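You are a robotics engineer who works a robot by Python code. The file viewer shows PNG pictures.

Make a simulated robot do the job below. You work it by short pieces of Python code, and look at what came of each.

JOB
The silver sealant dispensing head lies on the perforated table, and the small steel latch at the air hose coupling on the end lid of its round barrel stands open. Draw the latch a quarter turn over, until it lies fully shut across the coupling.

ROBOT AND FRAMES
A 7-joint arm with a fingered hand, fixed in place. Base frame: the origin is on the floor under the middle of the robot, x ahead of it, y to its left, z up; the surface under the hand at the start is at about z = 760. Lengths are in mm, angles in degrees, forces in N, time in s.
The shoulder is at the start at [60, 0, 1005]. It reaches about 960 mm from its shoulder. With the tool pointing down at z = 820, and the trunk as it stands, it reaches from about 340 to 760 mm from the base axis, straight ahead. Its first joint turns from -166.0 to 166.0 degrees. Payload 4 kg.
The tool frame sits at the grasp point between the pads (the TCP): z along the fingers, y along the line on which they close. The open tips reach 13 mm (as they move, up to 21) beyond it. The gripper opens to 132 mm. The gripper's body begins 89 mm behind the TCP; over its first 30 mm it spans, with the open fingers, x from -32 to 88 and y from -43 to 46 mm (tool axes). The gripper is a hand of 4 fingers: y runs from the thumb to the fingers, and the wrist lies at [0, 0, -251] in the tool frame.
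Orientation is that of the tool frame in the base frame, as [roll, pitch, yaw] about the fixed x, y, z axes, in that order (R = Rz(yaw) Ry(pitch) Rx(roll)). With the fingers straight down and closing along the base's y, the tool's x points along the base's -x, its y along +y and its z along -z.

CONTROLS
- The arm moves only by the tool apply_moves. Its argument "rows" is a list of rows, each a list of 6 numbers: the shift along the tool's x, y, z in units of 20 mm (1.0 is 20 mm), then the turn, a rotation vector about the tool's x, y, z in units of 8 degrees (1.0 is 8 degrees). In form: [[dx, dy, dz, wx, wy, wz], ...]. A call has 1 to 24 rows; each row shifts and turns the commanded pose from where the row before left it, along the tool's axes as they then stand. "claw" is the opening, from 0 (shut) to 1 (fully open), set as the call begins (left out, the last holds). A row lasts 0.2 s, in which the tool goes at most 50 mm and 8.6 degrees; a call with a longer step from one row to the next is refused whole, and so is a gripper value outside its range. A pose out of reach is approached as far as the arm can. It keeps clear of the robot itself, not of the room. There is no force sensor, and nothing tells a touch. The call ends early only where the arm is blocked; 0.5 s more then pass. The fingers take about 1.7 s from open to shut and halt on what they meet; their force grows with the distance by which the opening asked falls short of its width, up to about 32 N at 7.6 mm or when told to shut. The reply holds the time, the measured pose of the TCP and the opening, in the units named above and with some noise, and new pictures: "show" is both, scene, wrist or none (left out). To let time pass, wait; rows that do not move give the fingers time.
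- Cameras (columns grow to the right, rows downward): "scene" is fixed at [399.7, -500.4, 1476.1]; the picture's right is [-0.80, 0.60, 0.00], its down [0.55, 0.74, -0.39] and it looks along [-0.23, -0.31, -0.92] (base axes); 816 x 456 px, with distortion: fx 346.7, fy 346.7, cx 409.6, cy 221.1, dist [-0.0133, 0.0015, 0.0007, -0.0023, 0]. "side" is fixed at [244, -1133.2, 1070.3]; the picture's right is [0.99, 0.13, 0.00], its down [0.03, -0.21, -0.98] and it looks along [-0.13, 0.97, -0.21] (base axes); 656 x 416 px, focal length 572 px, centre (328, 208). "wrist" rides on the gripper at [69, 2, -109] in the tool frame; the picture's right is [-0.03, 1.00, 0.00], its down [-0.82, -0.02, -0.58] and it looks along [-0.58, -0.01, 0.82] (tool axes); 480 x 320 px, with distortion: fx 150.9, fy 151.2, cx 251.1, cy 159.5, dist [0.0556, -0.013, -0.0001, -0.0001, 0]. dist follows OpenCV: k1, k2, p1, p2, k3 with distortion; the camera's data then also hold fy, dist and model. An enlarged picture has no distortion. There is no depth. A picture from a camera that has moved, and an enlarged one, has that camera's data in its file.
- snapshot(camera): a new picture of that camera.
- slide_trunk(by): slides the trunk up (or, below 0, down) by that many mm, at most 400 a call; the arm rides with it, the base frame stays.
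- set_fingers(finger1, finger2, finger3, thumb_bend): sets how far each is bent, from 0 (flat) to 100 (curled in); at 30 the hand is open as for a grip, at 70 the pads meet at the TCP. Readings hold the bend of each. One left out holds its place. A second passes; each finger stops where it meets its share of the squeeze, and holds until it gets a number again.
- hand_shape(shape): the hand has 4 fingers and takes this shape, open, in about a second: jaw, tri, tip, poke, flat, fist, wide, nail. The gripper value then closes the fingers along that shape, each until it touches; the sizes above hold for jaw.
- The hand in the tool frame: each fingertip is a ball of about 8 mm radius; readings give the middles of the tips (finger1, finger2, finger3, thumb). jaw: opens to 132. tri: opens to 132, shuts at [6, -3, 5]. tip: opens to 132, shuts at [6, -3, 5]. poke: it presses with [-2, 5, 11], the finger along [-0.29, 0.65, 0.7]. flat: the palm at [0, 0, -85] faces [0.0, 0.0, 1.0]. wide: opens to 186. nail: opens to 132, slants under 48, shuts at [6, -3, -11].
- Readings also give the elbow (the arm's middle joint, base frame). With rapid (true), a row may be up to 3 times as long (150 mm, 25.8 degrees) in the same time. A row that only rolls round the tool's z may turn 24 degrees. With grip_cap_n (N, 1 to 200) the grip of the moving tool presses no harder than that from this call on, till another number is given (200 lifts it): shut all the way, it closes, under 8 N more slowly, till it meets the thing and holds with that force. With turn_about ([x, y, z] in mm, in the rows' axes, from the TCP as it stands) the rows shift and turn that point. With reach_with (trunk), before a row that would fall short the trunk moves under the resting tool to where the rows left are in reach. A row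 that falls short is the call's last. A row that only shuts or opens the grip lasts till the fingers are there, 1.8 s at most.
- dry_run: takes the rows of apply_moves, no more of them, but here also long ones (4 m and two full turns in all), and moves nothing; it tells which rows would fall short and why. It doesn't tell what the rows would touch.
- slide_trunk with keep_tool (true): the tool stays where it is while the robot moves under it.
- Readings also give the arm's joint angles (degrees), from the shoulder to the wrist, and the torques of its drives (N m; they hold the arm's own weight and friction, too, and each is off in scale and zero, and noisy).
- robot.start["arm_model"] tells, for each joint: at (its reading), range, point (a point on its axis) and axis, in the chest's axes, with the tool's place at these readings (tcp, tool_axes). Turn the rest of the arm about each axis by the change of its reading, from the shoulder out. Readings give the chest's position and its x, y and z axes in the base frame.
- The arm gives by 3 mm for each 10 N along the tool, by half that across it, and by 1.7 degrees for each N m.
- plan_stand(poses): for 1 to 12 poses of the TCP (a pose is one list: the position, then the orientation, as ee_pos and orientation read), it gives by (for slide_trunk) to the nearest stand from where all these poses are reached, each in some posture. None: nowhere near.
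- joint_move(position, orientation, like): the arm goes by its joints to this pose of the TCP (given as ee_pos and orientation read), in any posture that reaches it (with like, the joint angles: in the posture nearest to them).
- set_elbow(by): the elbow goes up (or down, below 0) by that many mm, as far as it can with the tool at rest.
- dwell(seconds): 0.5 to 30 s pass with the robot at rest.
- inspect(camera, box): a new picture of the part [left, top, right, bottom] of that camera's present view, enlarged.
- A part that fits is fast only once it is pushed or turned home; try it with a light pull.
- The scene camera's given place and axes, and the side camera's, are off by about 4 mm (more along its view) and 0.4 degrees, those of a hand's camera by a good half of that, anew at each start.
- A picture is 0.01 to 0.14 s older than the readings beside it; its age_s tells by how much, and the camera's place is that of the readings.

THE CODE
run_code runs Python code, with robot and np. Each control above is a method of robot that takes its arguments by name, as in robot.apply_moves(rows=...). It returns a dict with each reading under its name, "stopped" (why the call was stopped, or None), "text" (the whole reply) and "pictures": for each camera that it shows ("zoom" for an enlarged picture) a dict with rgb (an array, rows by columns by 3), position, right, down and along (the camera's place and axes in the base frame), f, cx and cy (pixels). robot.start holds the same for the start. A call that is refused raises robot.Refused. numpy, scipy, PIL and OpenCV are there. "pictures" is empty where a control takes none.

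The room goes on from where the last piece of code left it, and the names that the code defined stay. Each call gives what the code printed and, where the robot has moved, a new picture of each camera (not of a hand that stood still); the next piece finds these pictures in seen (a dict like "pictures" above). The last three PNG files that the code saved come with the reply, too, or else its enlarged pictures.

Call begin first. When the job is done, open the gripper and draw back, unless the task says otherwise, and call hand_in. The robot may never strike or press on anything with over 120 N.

Request:
begin()

```text
The code runs in /workdir/runs/start0.
clock: 0.0
ee_pos: [-68.0, -483.7, 947.5]
orientation: [180.0, -0.1, 180.0]
finger_gap: 132.0
shape: jaw
bend: [30.0, 30.0, 30.0, 30.0]
fingertips: [[18.2, 74.2, 4.6], [-17.8, 73.6, 4.7], [-18.2, -73.2, 5.1], [17.6, -74.0, 5.0]]
joint angles: [70.1, 33.6, -50.6, 92.9, 27.7, 66.8, 142.8]
joint torques: [1.06, -13.99, -4.07, -3.43, -0.1, 0.05, 0.03]
elbow: [109.2, -220.9, 1300.2]
trunk travel left (down, up): [-450.0, 140.0]
chest position: [-0.3, 0.3, 1005.5]
chest axes: [[1.0, -0.0001, -0.0001], [0.0001, 1.0, 0.0001], [0.0001, -0.0001, 1.0]]
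at 0 s; pictures: scene, wrist, side
```

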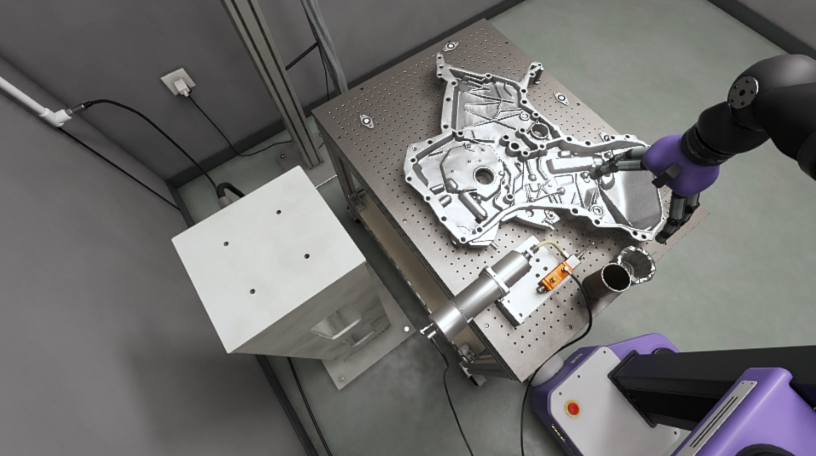

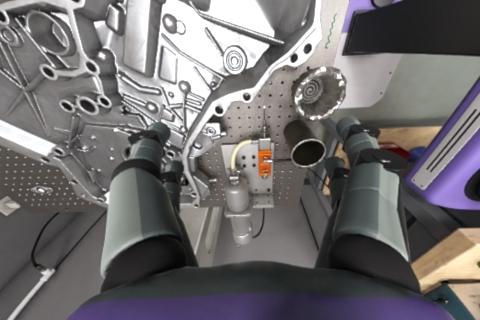

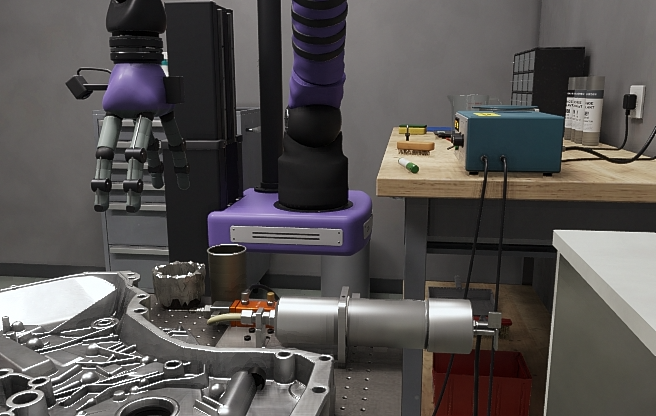

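```python
print(robot.start.keys())
print(robot.start['arm_model'])
r=robot.inspect(camera='scene',box=[395,295,475,365])
r2=robot.inspect(camera='side',box=[440,285,540,365])
print(r['text']); print(r2['text'])
for k,v in robot.start['pictures'].items():
    print(k,{a:b for a,b in v.items() if a!='rgb'})
```

```text
dict_keys(['stopped', 'text', 'clock', 'ee_pos', 'orientation', 'finger_gap', 'shape', 'bend', 'fingertips', 'joint angles', 'joint torques', 'elbow', 'trunk travel left (down, up)', 'chest position', 'chest axes', 'pictures', 'arm_model'])
{'at': [70.14, 33.59, -50.58, 92.94, 27.74, 66.82, 142.79], 'range': [[-164.0, 164.0], [-84.0, 118.0], [-147.0, 147.0], [2.0, 147.0], [-164.0, 164.0], [-115.0, 115.0], [-172.0, 172.0]], 'point': [[59.9, 0.0, -165.4], [59.9, 0.1, 0.2], [80.8, -57.6, 92.6], [108.9, -220.8, 294.9], [56.1, -319.2, 283.8], [-68.8, -483.7, 195.4], [-68.7, -483.7, 125.4]], 'axis': [[0.0001, -0.0001, -1.0], [0.9405, 0.3397, 0.0], [0.1879, -0.5203, 0.833], [0.8159, -0.3895, -0.4273], [-0.5557, -0.7322, -0.3937], [0.7964, -0.6048, 0.0007], [0.0006, -0.0004, -1.0]], 'slides': [False, False, False, False, False, False, False], 'tcp': [-68.6, -483.8, -56.0], 'tool_axes': [[-1.0, 0.0001, -0.0006], [0.0001, 1.0, -0.0004], [0.0006, -0.0004, -1.0]]}
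6.44 times; it has an f, cx and cy of its own
5.20 times; it has an f, cx and cy of its own
scene {'position': array([ 399.7, -500.4, 1476.1]), 'right': array([-0.8031,  0.5958,  0.    ]), 'down': array([ 0.5493,  0.7404, -0.3873]), 'along': array([-0.2308, -0.311 , -0.922 ]), 'f': 346.7, 'cx': 409.6, 'cy': 221.1, 'fy': 346.7, 'dist': array([-0.0133,  0.0015,  0.0007, -0.0023,  0.    ]), 'model': 'radial', 'age_s': 0.05}
wrist {'position': array([-137.8, -482.7, 1058. ]), 'right': array([ 2.440e-02,  9.997e-01, -3.000e-04]), 'down': array([ 0.8163, -0.0199,  0.5773]), 'along': array([ 0.5771, -0.0143, -0.8166]), 'f': 150.9, 'cx': 251.1, 'cy': 159.5, 'fy': 151.2, 'dist': array([ 0.0556, -0.013 , -0.0001, -0.0001,  0.    ]), 'model': 'radial', 'age_s': 0.03}
side {'position': array([  244. , -1133.2,  1070.3]), 'right': array([0.9911, 0.133 , 0.    ]), 'down': array([ 0.0277, -0.2067, -0.978 ]), 'along': array([-0.1301,  0.9693, -0.2086]), 'f': 571.5, 'cx': 328.0, 'cy': 208.0, 'age_s': 0.112}
at 0 s; pictures: 002_zoom.png, 003_zoom.png
```

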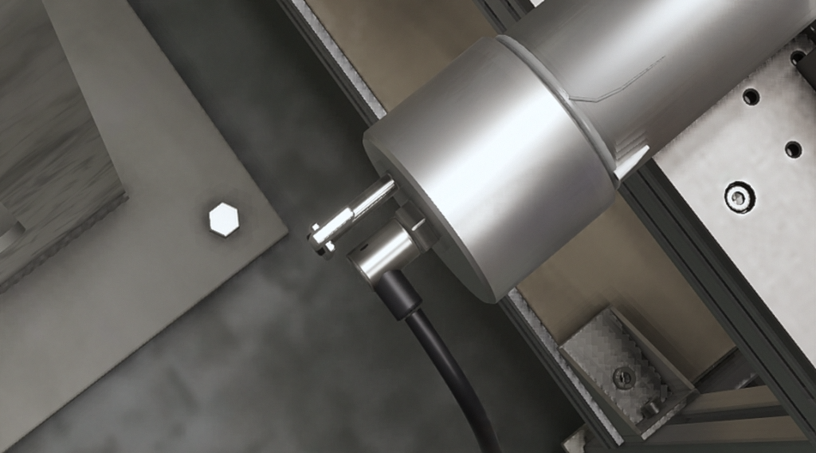

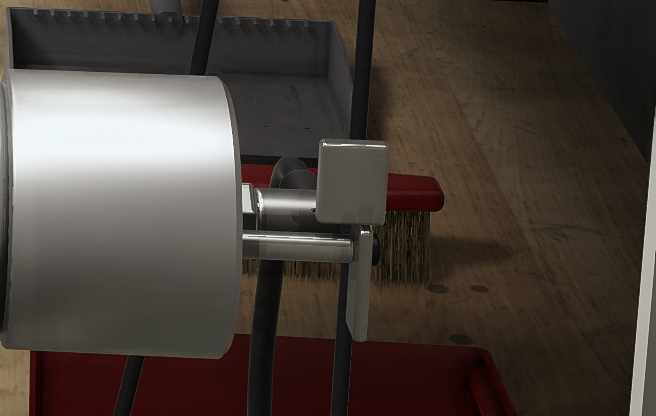

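```python
import cv2
from PIL import Image
def ray(p,u,v):
    if 'dist' in p and p.get('dist') is not None:
        K=np.array([[p['f'],0,p['cx']],[0,p.get('fy',p['f']),p['cy']],[0,0,1]])
        x,y=cv2.undistortPoints(np.array([[[u,v]]],float),K,np.array(p['dist']))[0,0]
    else:
        x=(u-p['cx'])/p['f']; y=(v-p['cy'])/p.get('fy',p['f'])
    d=np.array(p['along'])+x*np.array(p['right'])+y*np.array(p['down'])
    return np.array(p['position'],float),d/np.linalg.norm(d)
def tri(*rs):
    A=np.zeros((3,3));b=np.zeros(3)
    for o,d in rs:
        M=np.eye(3)-np.outer(d,d);A+=M;b+=M@o
    X=np.linalg.solve(A,b)
    return X.round(1),[round(float(np.linalg.norm(np.cross(X-o,d))),1) for o,d in rs]
def proj(p,X):
    d=np.array(X,float)-p['position']
    x=d@p['right']/(d@p['along']);y=d@p['down']/(d@p['along'])
    if 'dist' in p and p.get('dist') is not None:
        k1,k2,p1,p2,k3=p['dist'];r2=x*x+y*y;s=1+k1*r2+k2*r2*r2+k3*r2**3
        x,y=x*s+2*p1*x*y+p2*(r2+2*x*x),y*s+p1*(r2+2*y*y)+2*p2*x*y
    return np.array([p['cx']+p['f']*x,p['cy']+p.get('fy',p['f'])*y])
S0=r['pictures']['zoom'];D0=r2['pictures']['zoom']
for p in (S0,D0): print({a:b for a,b in p.items() if a!='rgb'})
Image.fromarray(S0['rgb'][150:330,280:480]).resize((1000,900),Image.BICUBIC).save('a.png')
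Image.fromarray(D0['rgb'][120:360,220:440]).resize((880,960),Image.BICUBIC).save('b.png')
print(tri(ray(S0,316,240),ray(D0,387,143)))
print(tri(ray(S0,350,212),ray(D0,320,142)))
print(tri(ray(S0,390,183),ray(D0,243,245)))
```

```text
{'position': array([ 399.7, -500.4, 1476.1]), 'right': array([-0.8031,  0.5958,  0.    ]), 'down': array([ 0.5493,  0.7404, -0.3873]), 'along': array([-0.2308, -0.311 , -0.922 ]), 'f': 2231.3, 'cx': 242.9, 'cy': -475.8, 'age_s': 0.05}
{'position': array([  244. , -1133.2,  1070.3]), 'right': array([0.9911, 0.133 , 0.    ]), 'down': array([ 0.0277, -0.2067, -0.978 ]), 'along': array([-0.1301,  0.9693, -0.2086]), 'f': 2971.7, 'cx': -514.4, 'cy': -400.4, 'age_s': 0.112}
(array([ 351.1, -533.9,  831.6]), [1.2, 1.2])
(array([ 338.2, -534.1,  831. ]), [0.5, 0.5])
(array([ 322.8, -534.9,  807.7]), [1.5, 1.5])
at 0 s; pictures: a.png, b.png
```

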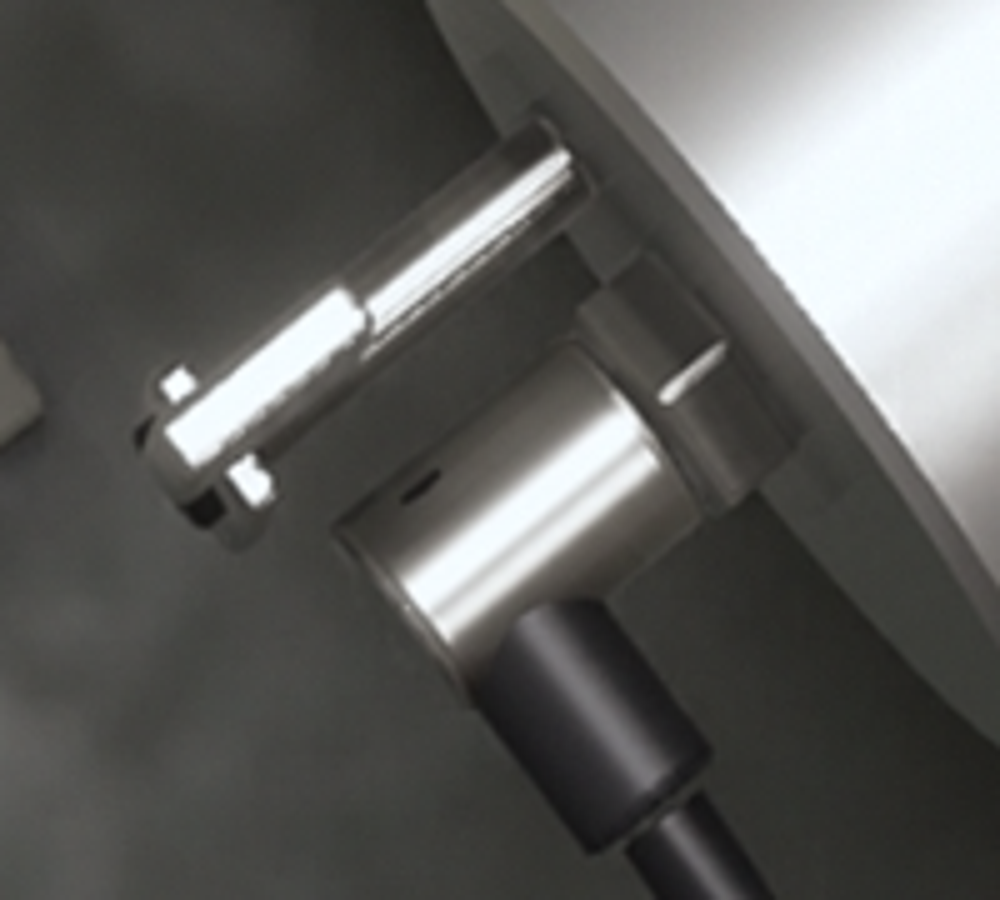

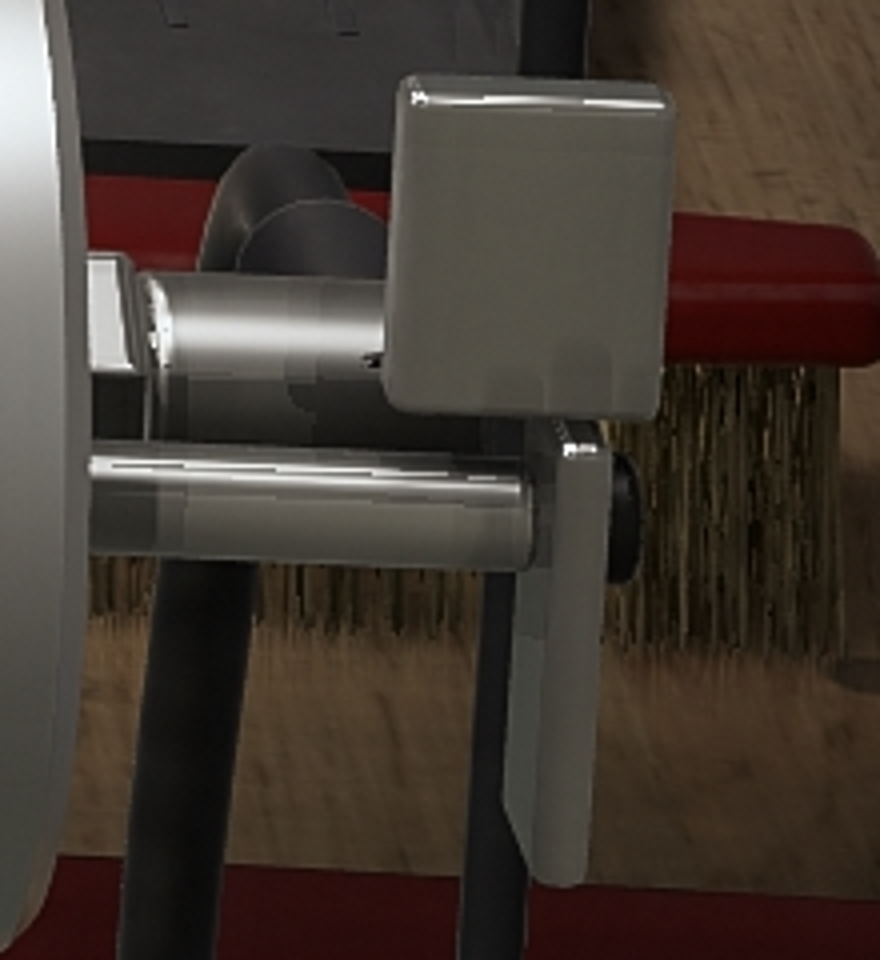

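```python
SC=robot.start['pictures']['scene'];SD=robot.start['pictures']['side']
def onz(p,u,v,z):
    o,d=ray(p,u,v);return (o+d*(z-o[2])/d[2]).round(1)
for uv in [(302,167),(365,262),(229,353),(172,238)]:
    print(uv,tri(ray(SC,*uv),ray(SD,553,231)))
r=robot.hand_shape(shape='poke');print(r['text'])
z=robot.inspect(camera='side',box=[40,40,240,240])
```

```text
(302, 167) (array([ 342.4, -834. ,  997.7]), [20.6, 20.6])
(365, 262) (array([ 365.7, -662. ,  955. ]), [0.2, 0.2])
(229, 353) (array([ 472.7, -629.3,  983.4]), [104.2, 104.2])
(172, 238) (array([ 443.4, -775.8, 1028.1]), [115.4, 115.4])
clock: 1.6
ee_pos: [-68.0, -483.7, 947.5]
orientation: [180.0, -0.1, 180.0]
finger_gap: 0.0
shape: poke
bend: [80.0, 81.0, 81.0, 31.0]
fingertips: [[17.9, 10.0, -29.8], [-18.3, 9.1, -30.9], [-18.0, -8.2, -30.2], [1.1, 0.6, 4.7]]
joint angles: [70.1, 33.6, -50.6, 92.9, 27.7, 66.8, 142.8]
joint torques: [0.92, -14.17, -4.38, -3.67, -0.13, -0.07, -0.04]
elbow: [109.2, -220.9, 1300.2]
trunk travel left (down, up): [-450.0, 140.0]
chest position: [-0.3, 0.3, 1005.5]
chest axes: [[1.0, -0.0001, -0.0001], [0.0001, 1.0, 0.0001], [0.0001, -0.0001, 1.0]]
at 2 s; pictures: scene, wrist, side, 005_zoom.png
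```

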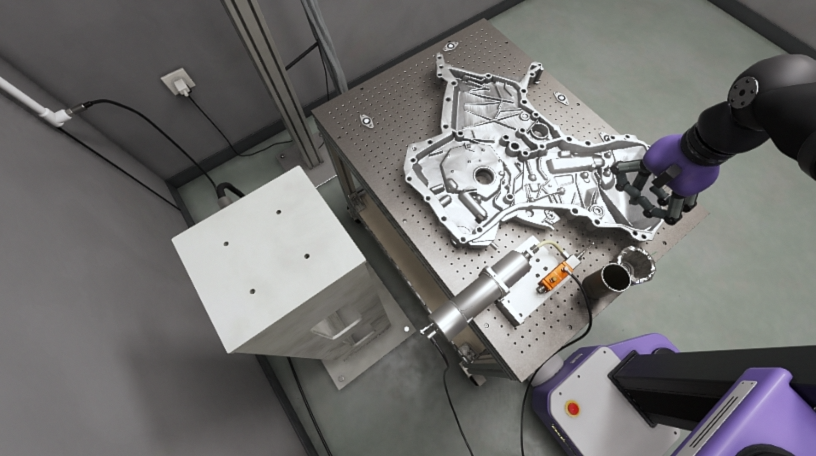

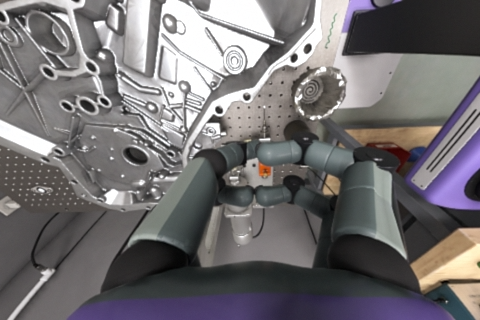

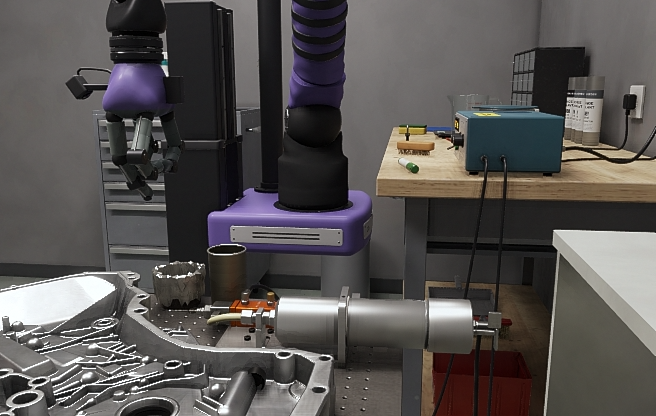

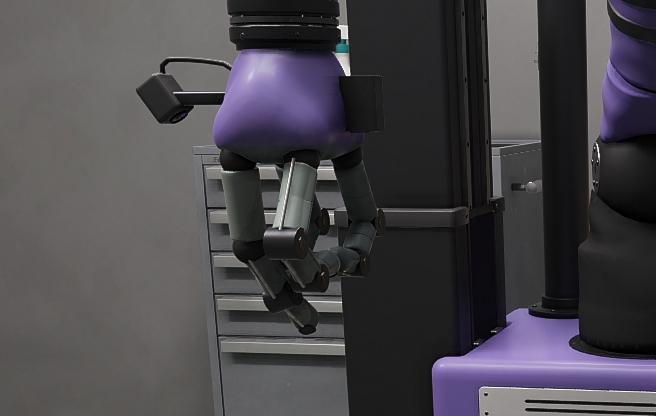

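```python
from scipy.spatial.transform import Rotation as Rot
last=r
def RR(o): return Rot.from_euler('xyz',o,degrees=True)
def rows_to(p0,R0,p1,R1,step=25,astep=7):
    p0=np.array(p0,float);p1=np.array(p1,float)
    rv=(R0.inv()*R1).as_rotvec()
    n=int(max(1,np.ceil(np.linalg.norm(p1-p0)/step),np.ceil(np.degrees(np.linalg.norm(rv))/astep)))
    rows=[];R=R0
    for i in range(n):
        d=R.inv().apply((p1-p0)/n)
        rows.append(list(d/20)+list(np.degrees(rv/n)/8))
        R=R*Rot.from_rotvec(rv/n)
    return [[float(x) for x in q] for q in rows]
def brief(r):
    print({k:r[k] for k in ['stopped','ee_pos','orientation','bend','joint angles','joint torques','elbow']}); print('tips',r['fingertips'])
cp=np.array(r['ee_pos'],float);cR=RR(r['orientation'])
a=rows_to(cp,cR,[150,-520,950],RR([180,0,270]))
b=rows_to([150,-520,950],RR([180,0,270]),[345,-530,950],RR([180,0,0]))
print(len(a),len(b))
print(robot.dry_run(rows=rows_to(cp,cR,[150,-520,950],RR([180,0,270]),50,15)+rows_to([150,-520,950],RR([180,0,270]),[345,-530,950],RR([180,0,0]),50,15))['text'])
```

```text
13 13
every row is in reach
fingertips at the last pose, as now bent (base frame): [[362.0, -540.0, 982.0], [326.0, -538.0, 982.0], [326.0, -522.0, 982.0], [346.0, -531.0, 947.0]]
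at 2 s; pictures: scene, wrist, side
```

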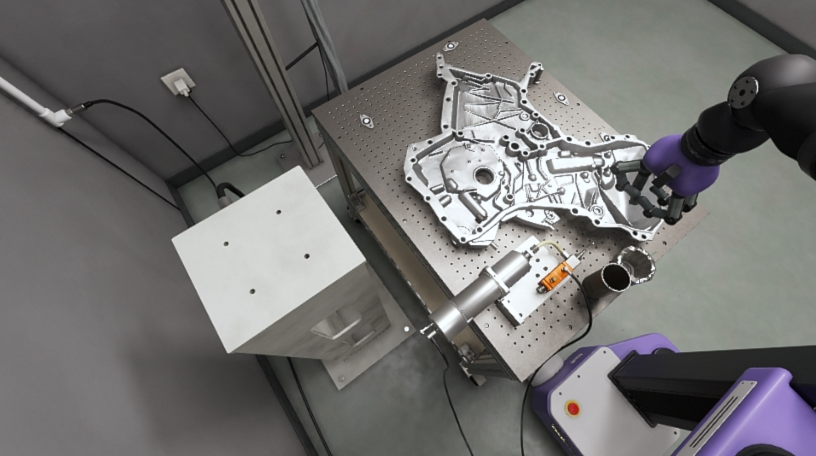

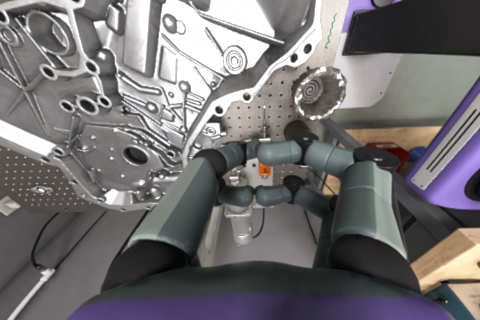

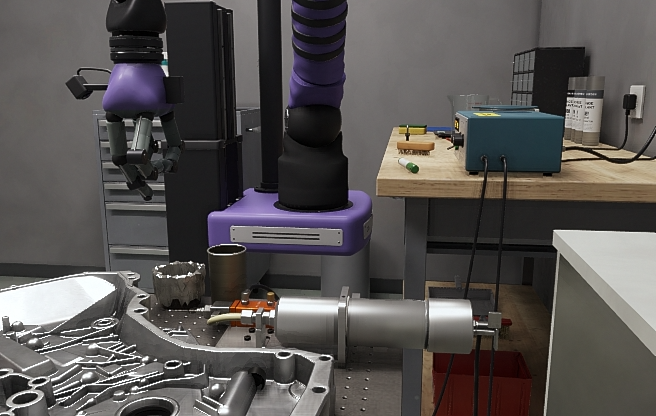

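```python
r=robot.apply_moves(rows=a);brief(r)
if r['stopped'] is None:
    r=robot.apply_moves(rows=b);brief(r)
cp=np.array([345,-530,950.]);cR=RR([180,0,0])
```

```text
{'stopped': None, 'ee_pos': [149.2, -520.5, 950.9], 'orientation': [-179.5, 0.1, -90.0], 'bend': [81.0, 81.0, 81.0, 31.0], 'joint angles': [61.0, 31.7, -28.8, 85.9, 16.4, 66.6, 87.2], 'joint torques': [1.63, -16.17, -2.98, -4.34, 0.04, -0.1, 0.0], 'elbow': [153.4, -202.0, 1302.3]}
tips [[18.2, 11.3, -33.4], [-18.1, 11.2, -33.2], [-18.1, -11.3, -33.1], [0.5, 0.2, 5.5]]
{'stopped': None, 'ee_pos': [344.9, -530.4, 953.1], 'orientation': [-179.8, -0.2, 0.0], 'bend': [81.0, 81.0, 81.0, 31.0], 'joint angles': [58.6, 41.7, -6.1, 64.2, 4.4, 74.3, 25.6], 'joint torques': [1.17, -19.44, -1.08, -4.58, -0.01, -0.11, -0.01], 'elbow': [199.4, -232.5, 1257.0]}
tips [[18.2, 11.3, -33.4], [-18.1, 11.2, -33.2], [-18.1, -11.3, -33.1], [0.5, 0.2, 5.5]]
at 8 s; pictures: scene, wrist, side
```

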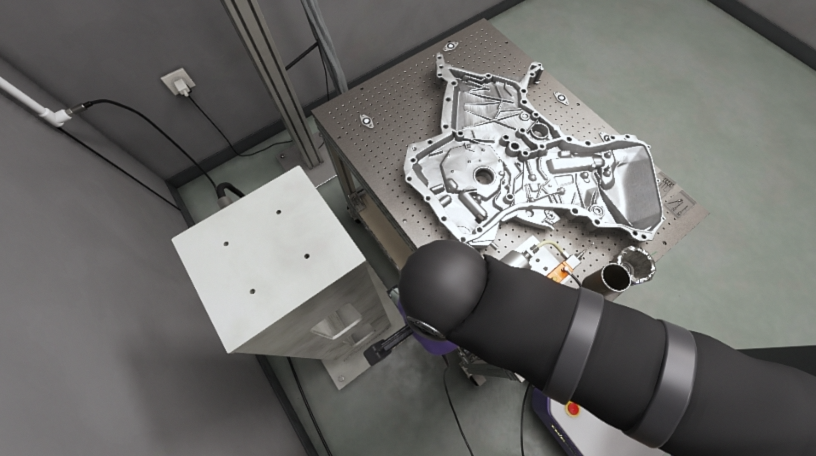

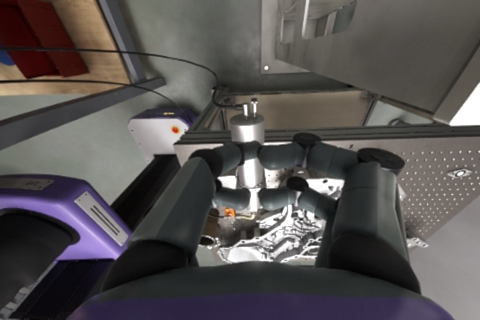

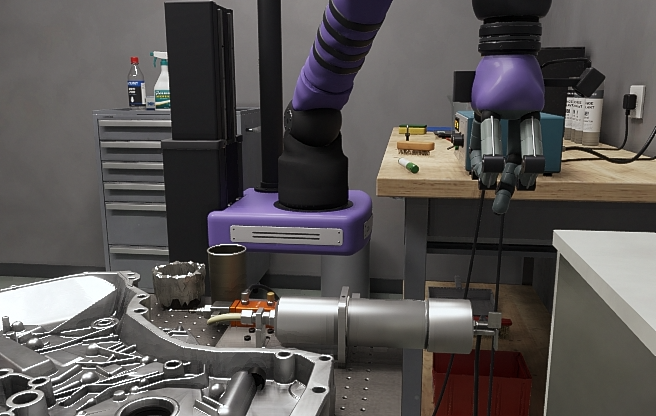

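```python
def go(p,o=None,step=15,astep=5,**k):
    global cp,cR,r
    R1=cR if o is None else (o if isinstance(o,Rot) else RR(o))
    rows=rows_to(cp,cR,p,R1,step,astep)
    assert len(rows)<=24
    r=robot.apply_moves(rows=rows,**k);cp=np.array(p,float);cR=R1
    brief(r);print('thumb',tipw(r).round(1));return r
def tipw(r,i=3): return np.array(r['ee_pos'])+RR(r['orientation']).apply(r['fingertips'][i])
def zoomat(cam,X,w,h):
    p=robot.snapshot(camera=cam)['pictures'][cam]
    u,v=proj(p,X)
    return robot.inspect(camera=cam,box=[int(u-w/2),int(v-h/2),int(u-w/2)+w,int(v-h/2)+h])['pictures']['zoom']
go([360,-530,885],[180,20,0])
W1=zoomat('wrist',[345,-530,812],78,52)
D1=zoomat('side',[345,-530,860],200,140)
```

```text
{'stopped': None, 'ee_pos': [358.8, -531.5, 887.8], 'orientation': [179.9, 19.7, 0.0], 'bend': [81.0, 81.0, 81.0, 31.0], 'joint angles': [49.1, 56.5, -12.5, 50.2, -6.1, 84.7, 34.2], 'joint torques': [0.74, -22.0, -2.13, -4.19, -0.48, 0.17, -0.05], 'elbow': [267.4, -253.0, 1177.0]}
tips [[18.2, 11.3, -33.4], [-18.1, 11.2, -33.2], [-18.1, -11.3, -33.1], [0.5, 0.2, 5.5]]
thumb [ 357.4 -531.7  882.5]
at 9 s; pictures: scene, wrist, side, 014_zoom.png, 016_zoom.png
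```

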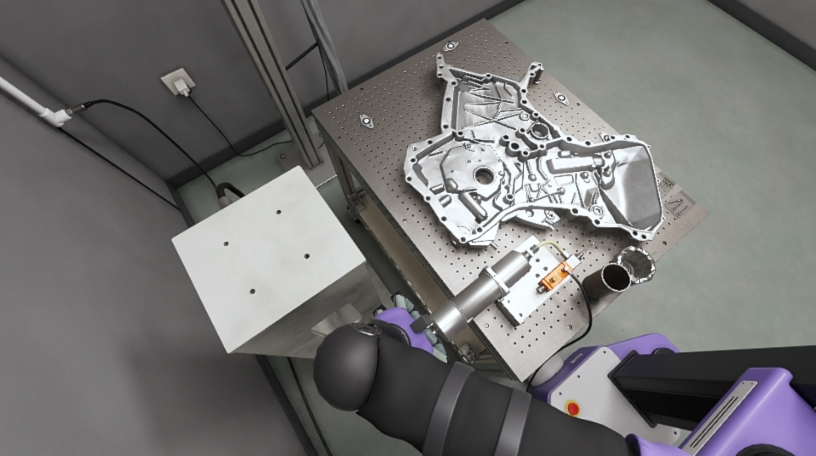

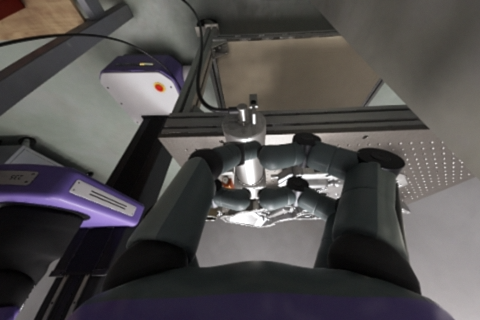

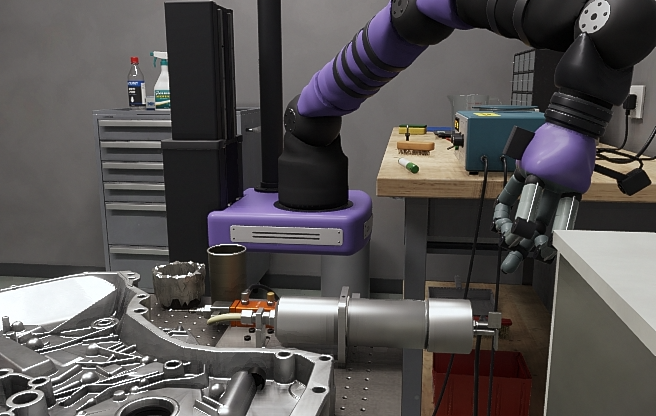

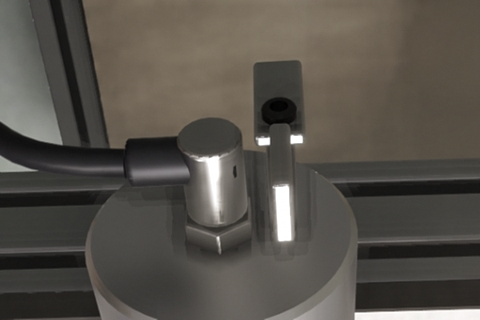

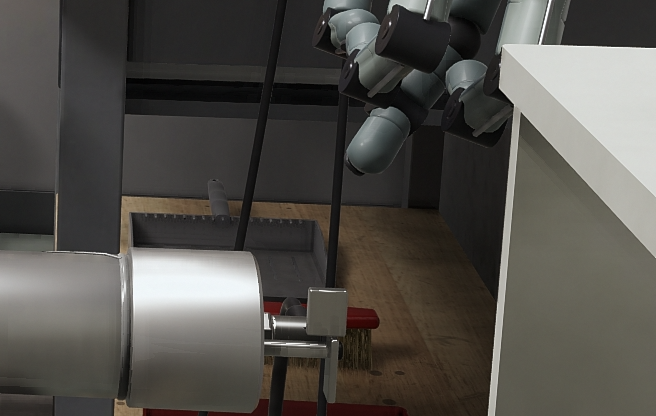

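```python
print('screw',tri(ray(W1,279,107),ray(D0,380,250)))
print('tab top outer',tri(ray(W1,281,186),ray(D0,387,142),ray(S0,316,240)))
print('tab top inner',tri(ray(W1,284,240),ray(D0,321,141),ray(S0,350,212)))
print('tab top outer',tri(ray(W1,281,186),ray(D0,387,142)))
print('tab top inner',tri(ray(W1,284,240),ray(D0,321,141)))
print('blade end',tri(ray(W1,277,62),ray(D0,366,336)))
print('coupling end',tri(ray(W1,210,136),ray(S0,358,269)))
print('thumb proj',proj(D1,tipw(r)))
for i in range(4): print(tipw(r,i),proj(D1,tipw(r,i)))
im=D1['rgb'].copy()
for i in range(4):
    u,v=proj(D1,tipw(r,i));cv2.circle(im,(int(u),int(v)),int(8*D1['f']/np.linalg.norm(tipw(r,i)-D1['position'])),(255,0,0),1)
Image.fromarray(im[0:220,280:540]).resize((1040,880),Image.BICUBIC).save('a.png')
Wt=zoomat('wrist',tipw(r),78,52)
im=Wt['rgb'].copy()
for i in range(4):
    u,v=proj(Wt,tipw(r,i));cv2.circle(im,(int(u),int(v)),int(8*Wt['f']/np.linalg.norm(tipw(r,i)-Wt['position'])),(255,0,0),1)
Image.fromarray(im).resize((960,640),Image.BICUBIC).save('b.png')
```

```text
screw (array([ 352.8, -536.4,  807.9]), [1.1, 1.1])
tab top outer (array([ 351.6, -535. ,  831. ]), [2.4, 1.1, 2.3])
tab top inner (array([ 338.8, -535.4,  830.5]), [2.4, 1.1, 1.8])
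tab top outer (array([ 352.8, -536.2,  831.6]), [1.3, 1.3])
tab top inner (array([ 339.6, -536.6,  831.1]), [1.4, 1.4])
blade end (array([ 350.8, -536.5,  788.8]), [0.7, 0.7])
coupling end (array([ 342.5, -522.1,  800. ]), [0.4, 0.4])
thumb proj [369.65818352 153.99112368]
[ 387.20037666 -542.74168882  913.12850248] [470.10549153  82.3699004 ]
[ 352.9575181  -542.64203804  925.17660222] [370.00974498  45.21813398]
[ 352.91057093 -520.14224684  925.04548387] [358.94535826  30.27006045]
[ 357.41683184 -531.709599    882.4537009 ] [369.65818352 153.99112368]
at 9 s; pictures: a.png, b.png
```

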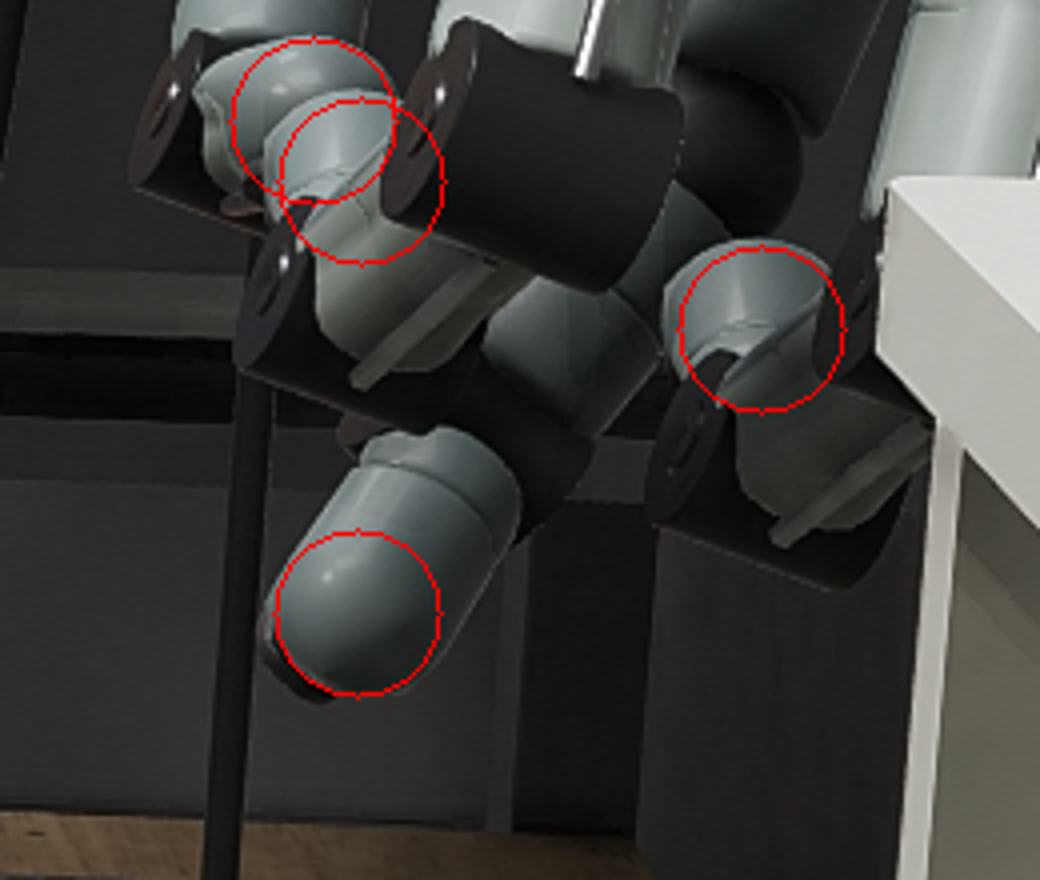

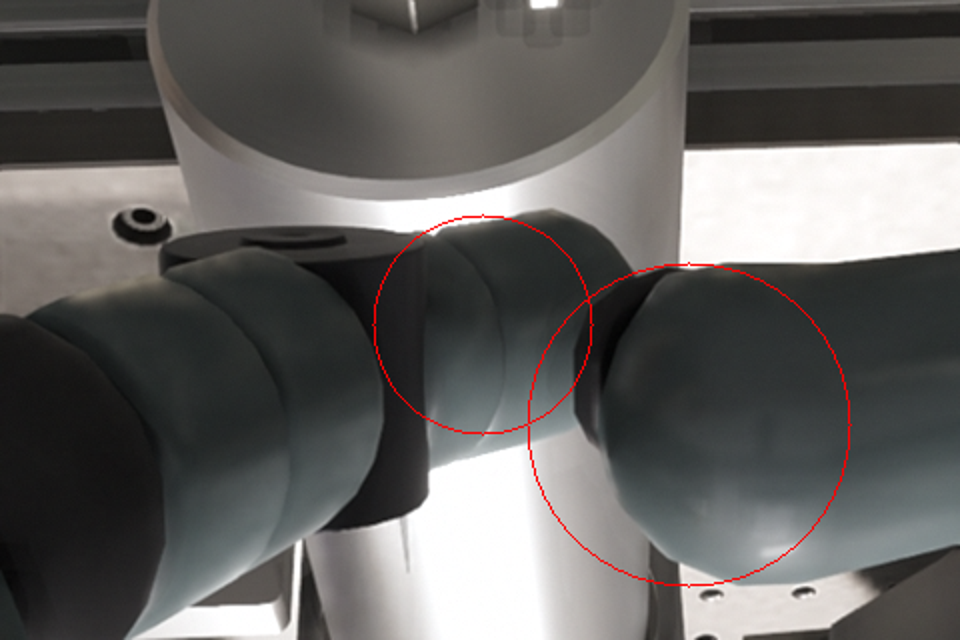

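```python
def tipto(X,step=8):
    return go(cp+np.array(X,float)-tipw(r),step=step)
def look(name='a.png'):
    Wz=zoomat('wrist',[345,-536,812],96,64)
    Dz=zoomat('side',[342,-533,820],104,66)
    return Wz,Dz
tipto([346,-517,850],10)
tipto([346,-517,829],5)
W2,D2=look()
```

```text
{'stopped': None, 'ee_pos': [349.3, -515.6, 855.3], 'orientation': [179.8, 19.7, 0.1], 'bend': [81.0, 81.0, 81.0, 31.0], 'joint angles': [47.8, 54.1, -12.8, 61.0, -6.2, 76.6, 35.6], 'joint torques': [0.76, -21.28, -1.99, -3.4, -0.37, 0.17, -0.05], 'elbow': [268.3, -243.8, 1194.5]}
tips [[18.2, 11.3, -33.4], [-18.1, 11.2, -33.2], [-18.1, -11.3, -33.1], [0.5, 0.2, 5.5]]
thumb [ 347.9 -515.8  850. ]
{'stopped': None, 'ee_pos': [347.0, -517.1, 833.7], 'orientation': [179.9, 19.7, 0.0], 'bend': [81.0, 81.0, 81.0, 31.0], 'joint angles': [48.0, 55.5, -12.8, 62.1, -6.0, 74.1, 35.9], 'joint torques': [0.78, -21.67, -1.92, -3.95, -0.42, 0.29, -0.02], 'elbow': [273.1, -246.7, 1186.6]}
tips [[18.2, 11.3, -33.4], [-18.1, 11.2, -33.2], [-18.1, -11.3, -33.1], [0.5, 0.2, 5.5]]
thumb [ 345.6 -517.3  828.4]
at 12 s; pictures: scene, wrist, side, 023_zoom.png, 025_zoom.png
```

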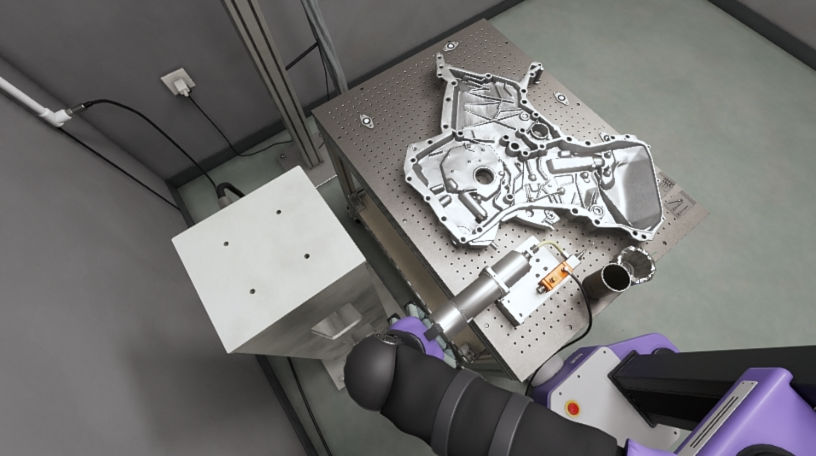

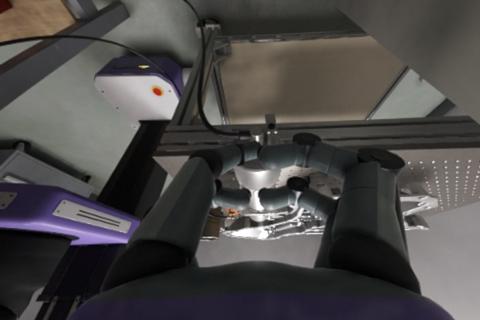

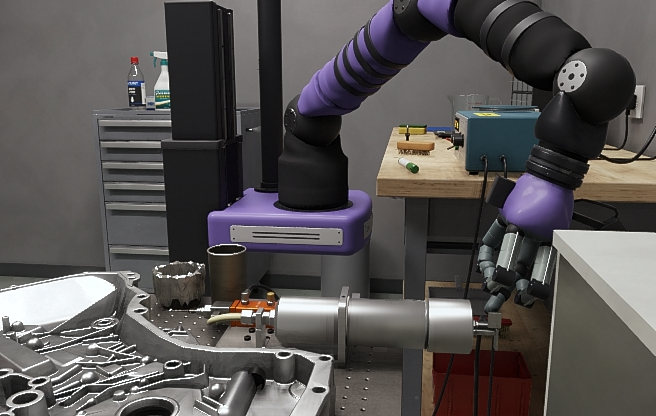

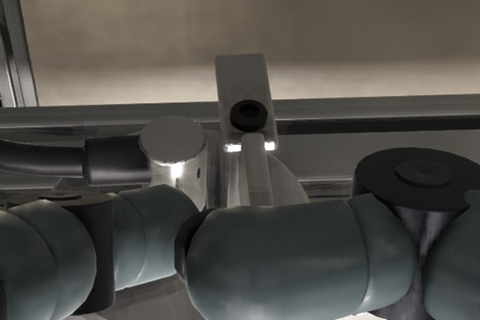

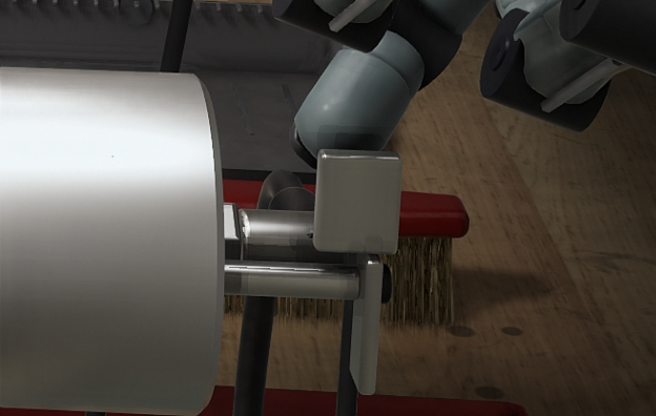

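```python
P=np.array([347,-533.3,808.])
def arc(th,rad):
    t=np.radians(th)
    return P+rad*np.array([0,-np.sin(t),np.cos(t)])+9.5*np.array([0,np.cos(t),np.sin(t)])
def path(pts,step=2.0):
    global cp,r
    off=cp-tipw(r);rows=[];q=cp.copy()
    for X in pts:
        rows+=rows_to(q,cR,X+off,cR,step);q=X+off
    assert len(rows)<=24,len(rows)
    r=robot.apply_moves(rows=rows);cp=q;brief(r);print('thumb',tipw(r).round(1),'aim',np.round(pts[-1],1))
path([arc(0,18)+[0,1,0],arc(10,18),arc(20,18),arc(30,17.5)])
W3,D3=look()
```

```text
{'stopped': None, 'ee_pos': [346.7, -533.2, 833.4], 'orientation': [179.9, 19.6, 0.0], 'bend': [81.0, 81.0, 81.0, 31.0], 'joint angles': [49.4, 58.3, -12.7, 56.4, -5.8, 76.7, 34.7], 'joint torques': [1.2, -21.06, -2.24, -4.32, -0.48, 0.09, -0.08], 'elbow': [272.4, -262.3, 1168.3]}
tips [[18.2, 11.3, -33.4], [-18.1, 11.2, -33.2], [-18.1, -11.3, -33.1], [-0.2, -0.2, 5.2]]
thumb [ 344.8 -533.   828.6] aim [ 347.  -533.8  827.9]
at 15 s; pictures: scene, wrist, side, 029_zoom.png, 031_zoom.png
```

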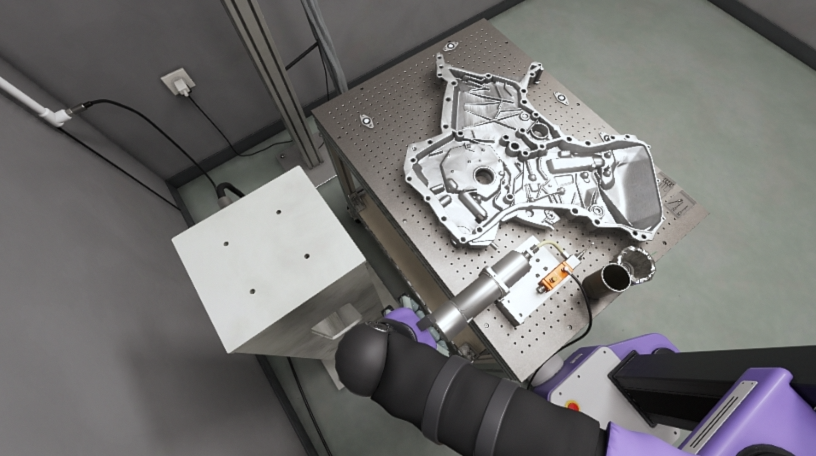

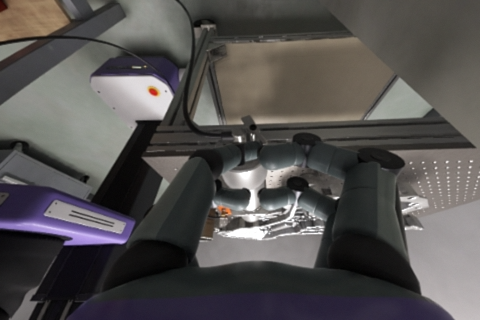

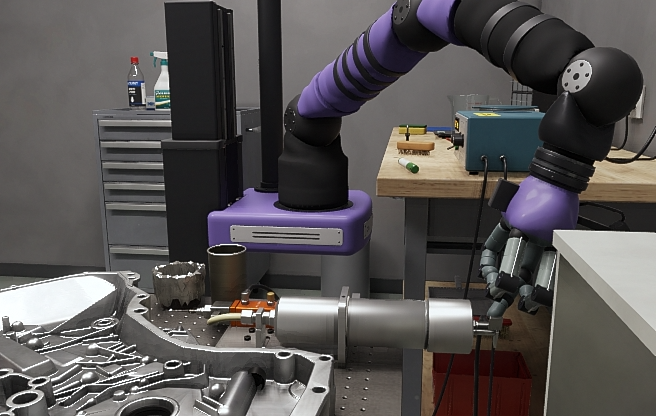

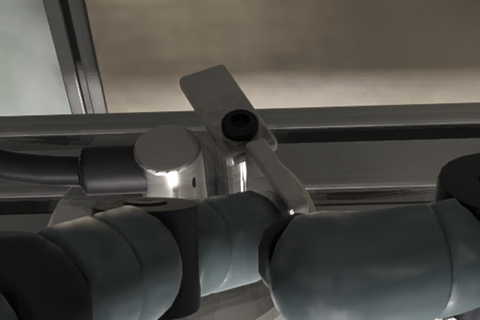

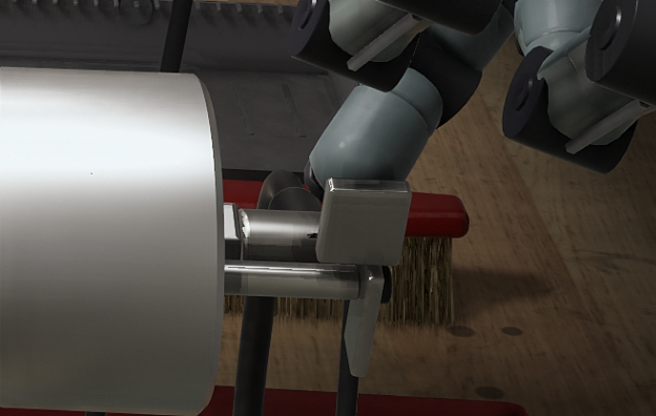

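```python
P=np.array([346.3,-533.3,808.])
path([arc(40,17.5),arc(50,17),arc(60,16.5),arc(70,16)])
W4,D4=look()
```

```text
{'stopped': None, 'ee_pos': [349.4, -546.0, 826.9], 'orientation': [179.9, 19.7, 0.1], 'bend': [81.0, 81.0, 81.0, 31.0], 'joint angles': [50.4, 61.3, -12.7, 51.3, -5.6, 78.8, 34.1], 'joint torques': [0.96, -21.31, -1.91, -3.99, -0.39, 0.03, -0.02], 'elbow': [272.2, -268.2, 1152.4]}
tips [[18.2, 11.3, -33.4], [-18.1, 11.2, -33.2], [-18.1, -11.3, -33.1], [-0.2, -0.2, 5.2]]
thumb [ 347.5 -545.8  822.1] aim [ 346.3 -545.1  822.4]
at 17 s; pictures: scene, wrist, side, 035_zoom.png, 037_zoom.png
```

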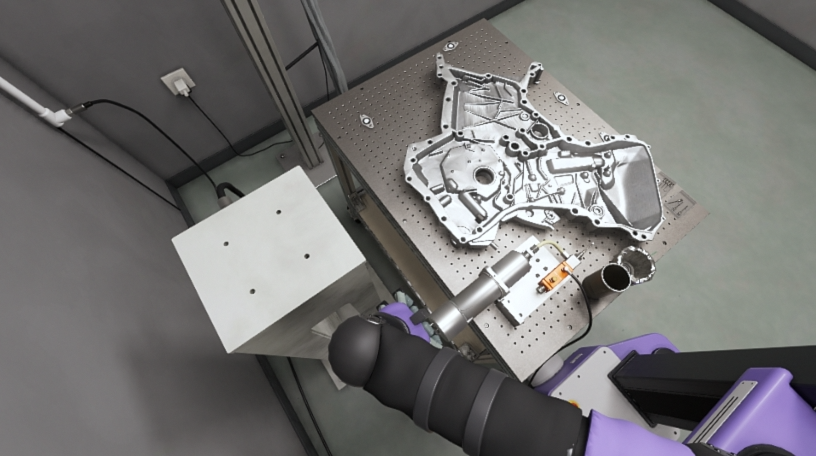

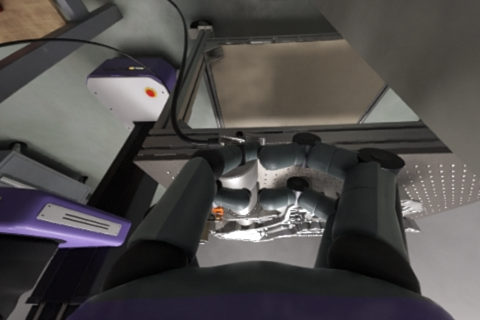

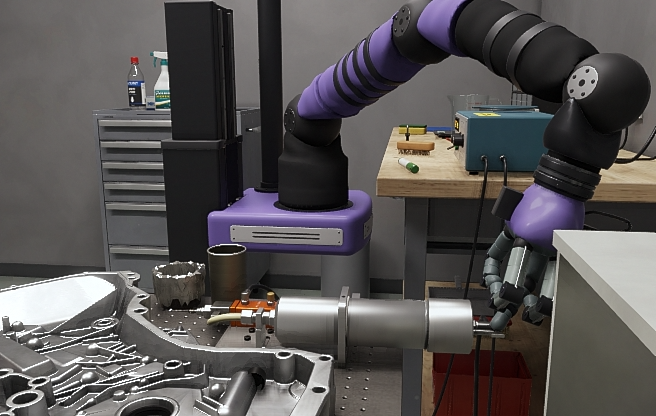

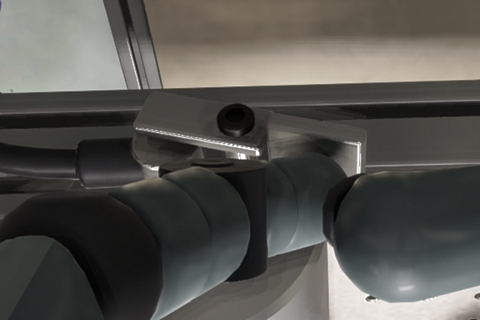

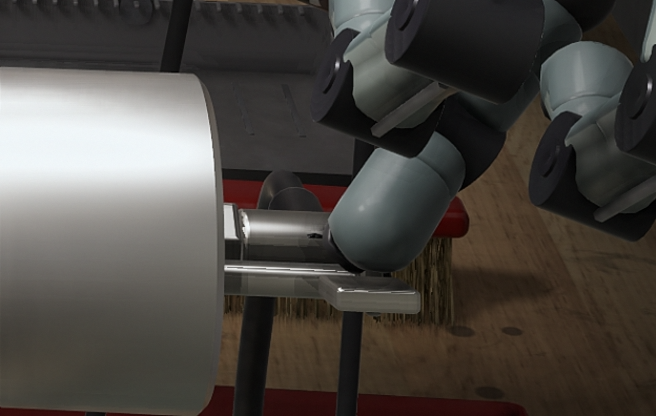

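```python
def onx(p,u,v,x):
    o,d=ray(p,u,v);return (o+d*(x-o[0])/d[0])
def ang(p,a,b,x=351.5):
    A=onx(p,*a,x);B=onx(p,*b,x);d=B-A
    return A.round(1),B.round(1),round(np.degrees(np.arctan2(d[1],-d[2])),1)
print('open',ang(W2,(275,144),(264,54)),ang(W2,(226,146),(216,57)))
print('70',ang(W4,(258,153),(137,129)))
path([arc(78,16),arc(85,16)],step=1.2)
W5,D5=look()
```

```text
open (array([ 351.5, -540.6,  814.6]), array([ 351.5, -541.1,  789.9]), np.float64(-1.3)) (array([ 351.5, -531.9,  814.7]), array([ 351.5, -531.7,  790.4]), np.float64(0.5))
70 (array([ 351.5, -539.9,  815.5]), array([ 351.5, -517.6,  808.9]), np.float64(73.5))
{'stopped': None, 'ee_pos': [348.4, -548.1, 824.2], 'orientation': [179.8, 19.6, 0.0], 'bend': [81.0, 81.0, 81.0, 31.0], 'joint angles': [50.6, 61.7, -12.7, 50.8, -5.6, 78.7, 33.9], 'joint torques': [1.34, -21.51, -1.79, -4.03, -0.45, 0.13, -0.09], 'elbow': [272.2, -268.3, 1146.7]}
tips [[18.2, 11.3, -33.4], [-18.1, 11.2, -33.2], [-18.1, -11.3, -33.1], [0.1, 1.2, 5.2]]
thumb [ 346.8 -549.3  819.3] aim [ 346.3 -548.4  818.9]
at 18 s; pictures: scene, wrist, side, 041_zoom.png, 043_zoom.png
```

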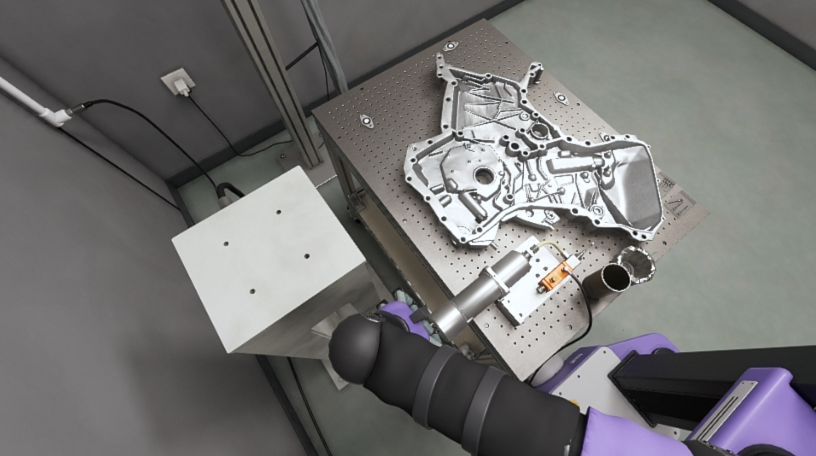

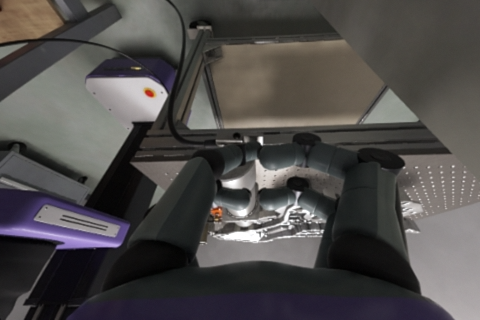

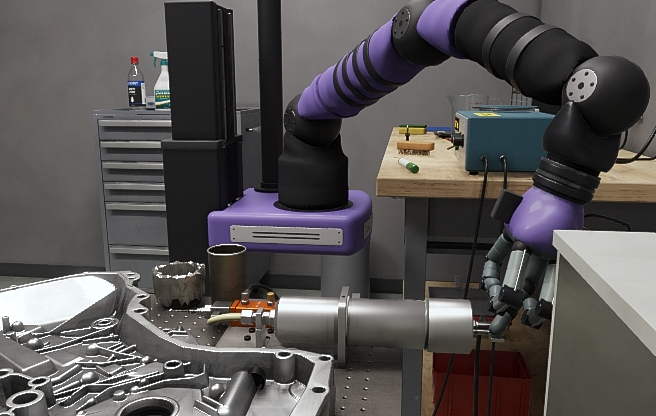

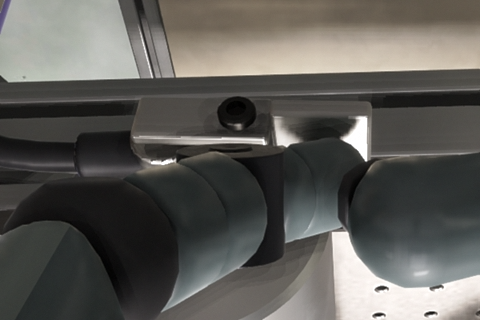

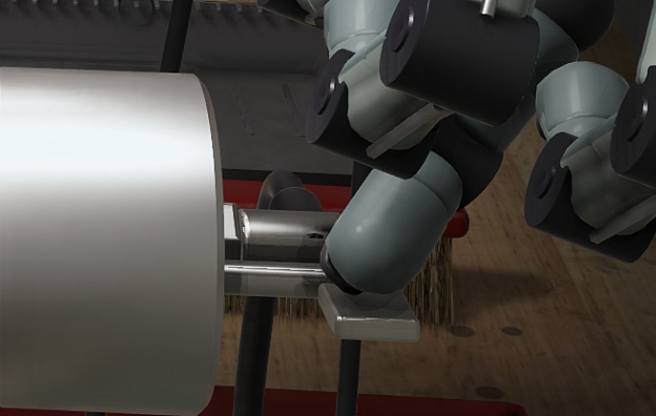

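```python
print('85',ang(W5,(265,141),(137,137)))
go(cp+[0,-0.2,-1.5],step=0.75)
W6,D6=look()
```

```text
85 (array([ 351.5, -540.8,  813.2]), array([ 351.5, -518.2,  811.5]), np.float64(85.7))
{'stopped': None, 'ee_pos': [347.9, -548.7, 822.1], 'orientation': [179.8, 19.7, 0.0], 'bend': [81.0, 81.0, 81.0, 31.0], 'joint angles': [50.6, 61.9, -12.7, 50.8, -5.6, 78.6, 33.9], 'joint torques': [0.96, -21.45, -1.78, -4.06, -0.31, 0.12, 0.08], 'elbow': [272.2, -268.3, 1146.7]}
tips [[18.2, 11.3, -33.4], [-18.1, 11.2, -33.2], [-18.1, -11.3, -33.1], [0.1, 1.2, 5.2]]
thumb [ 346.2 -549.9  817.2]
at 19 s; pictures: scene, wrist, side, 047_zoom.png, 049_zoom.png
```

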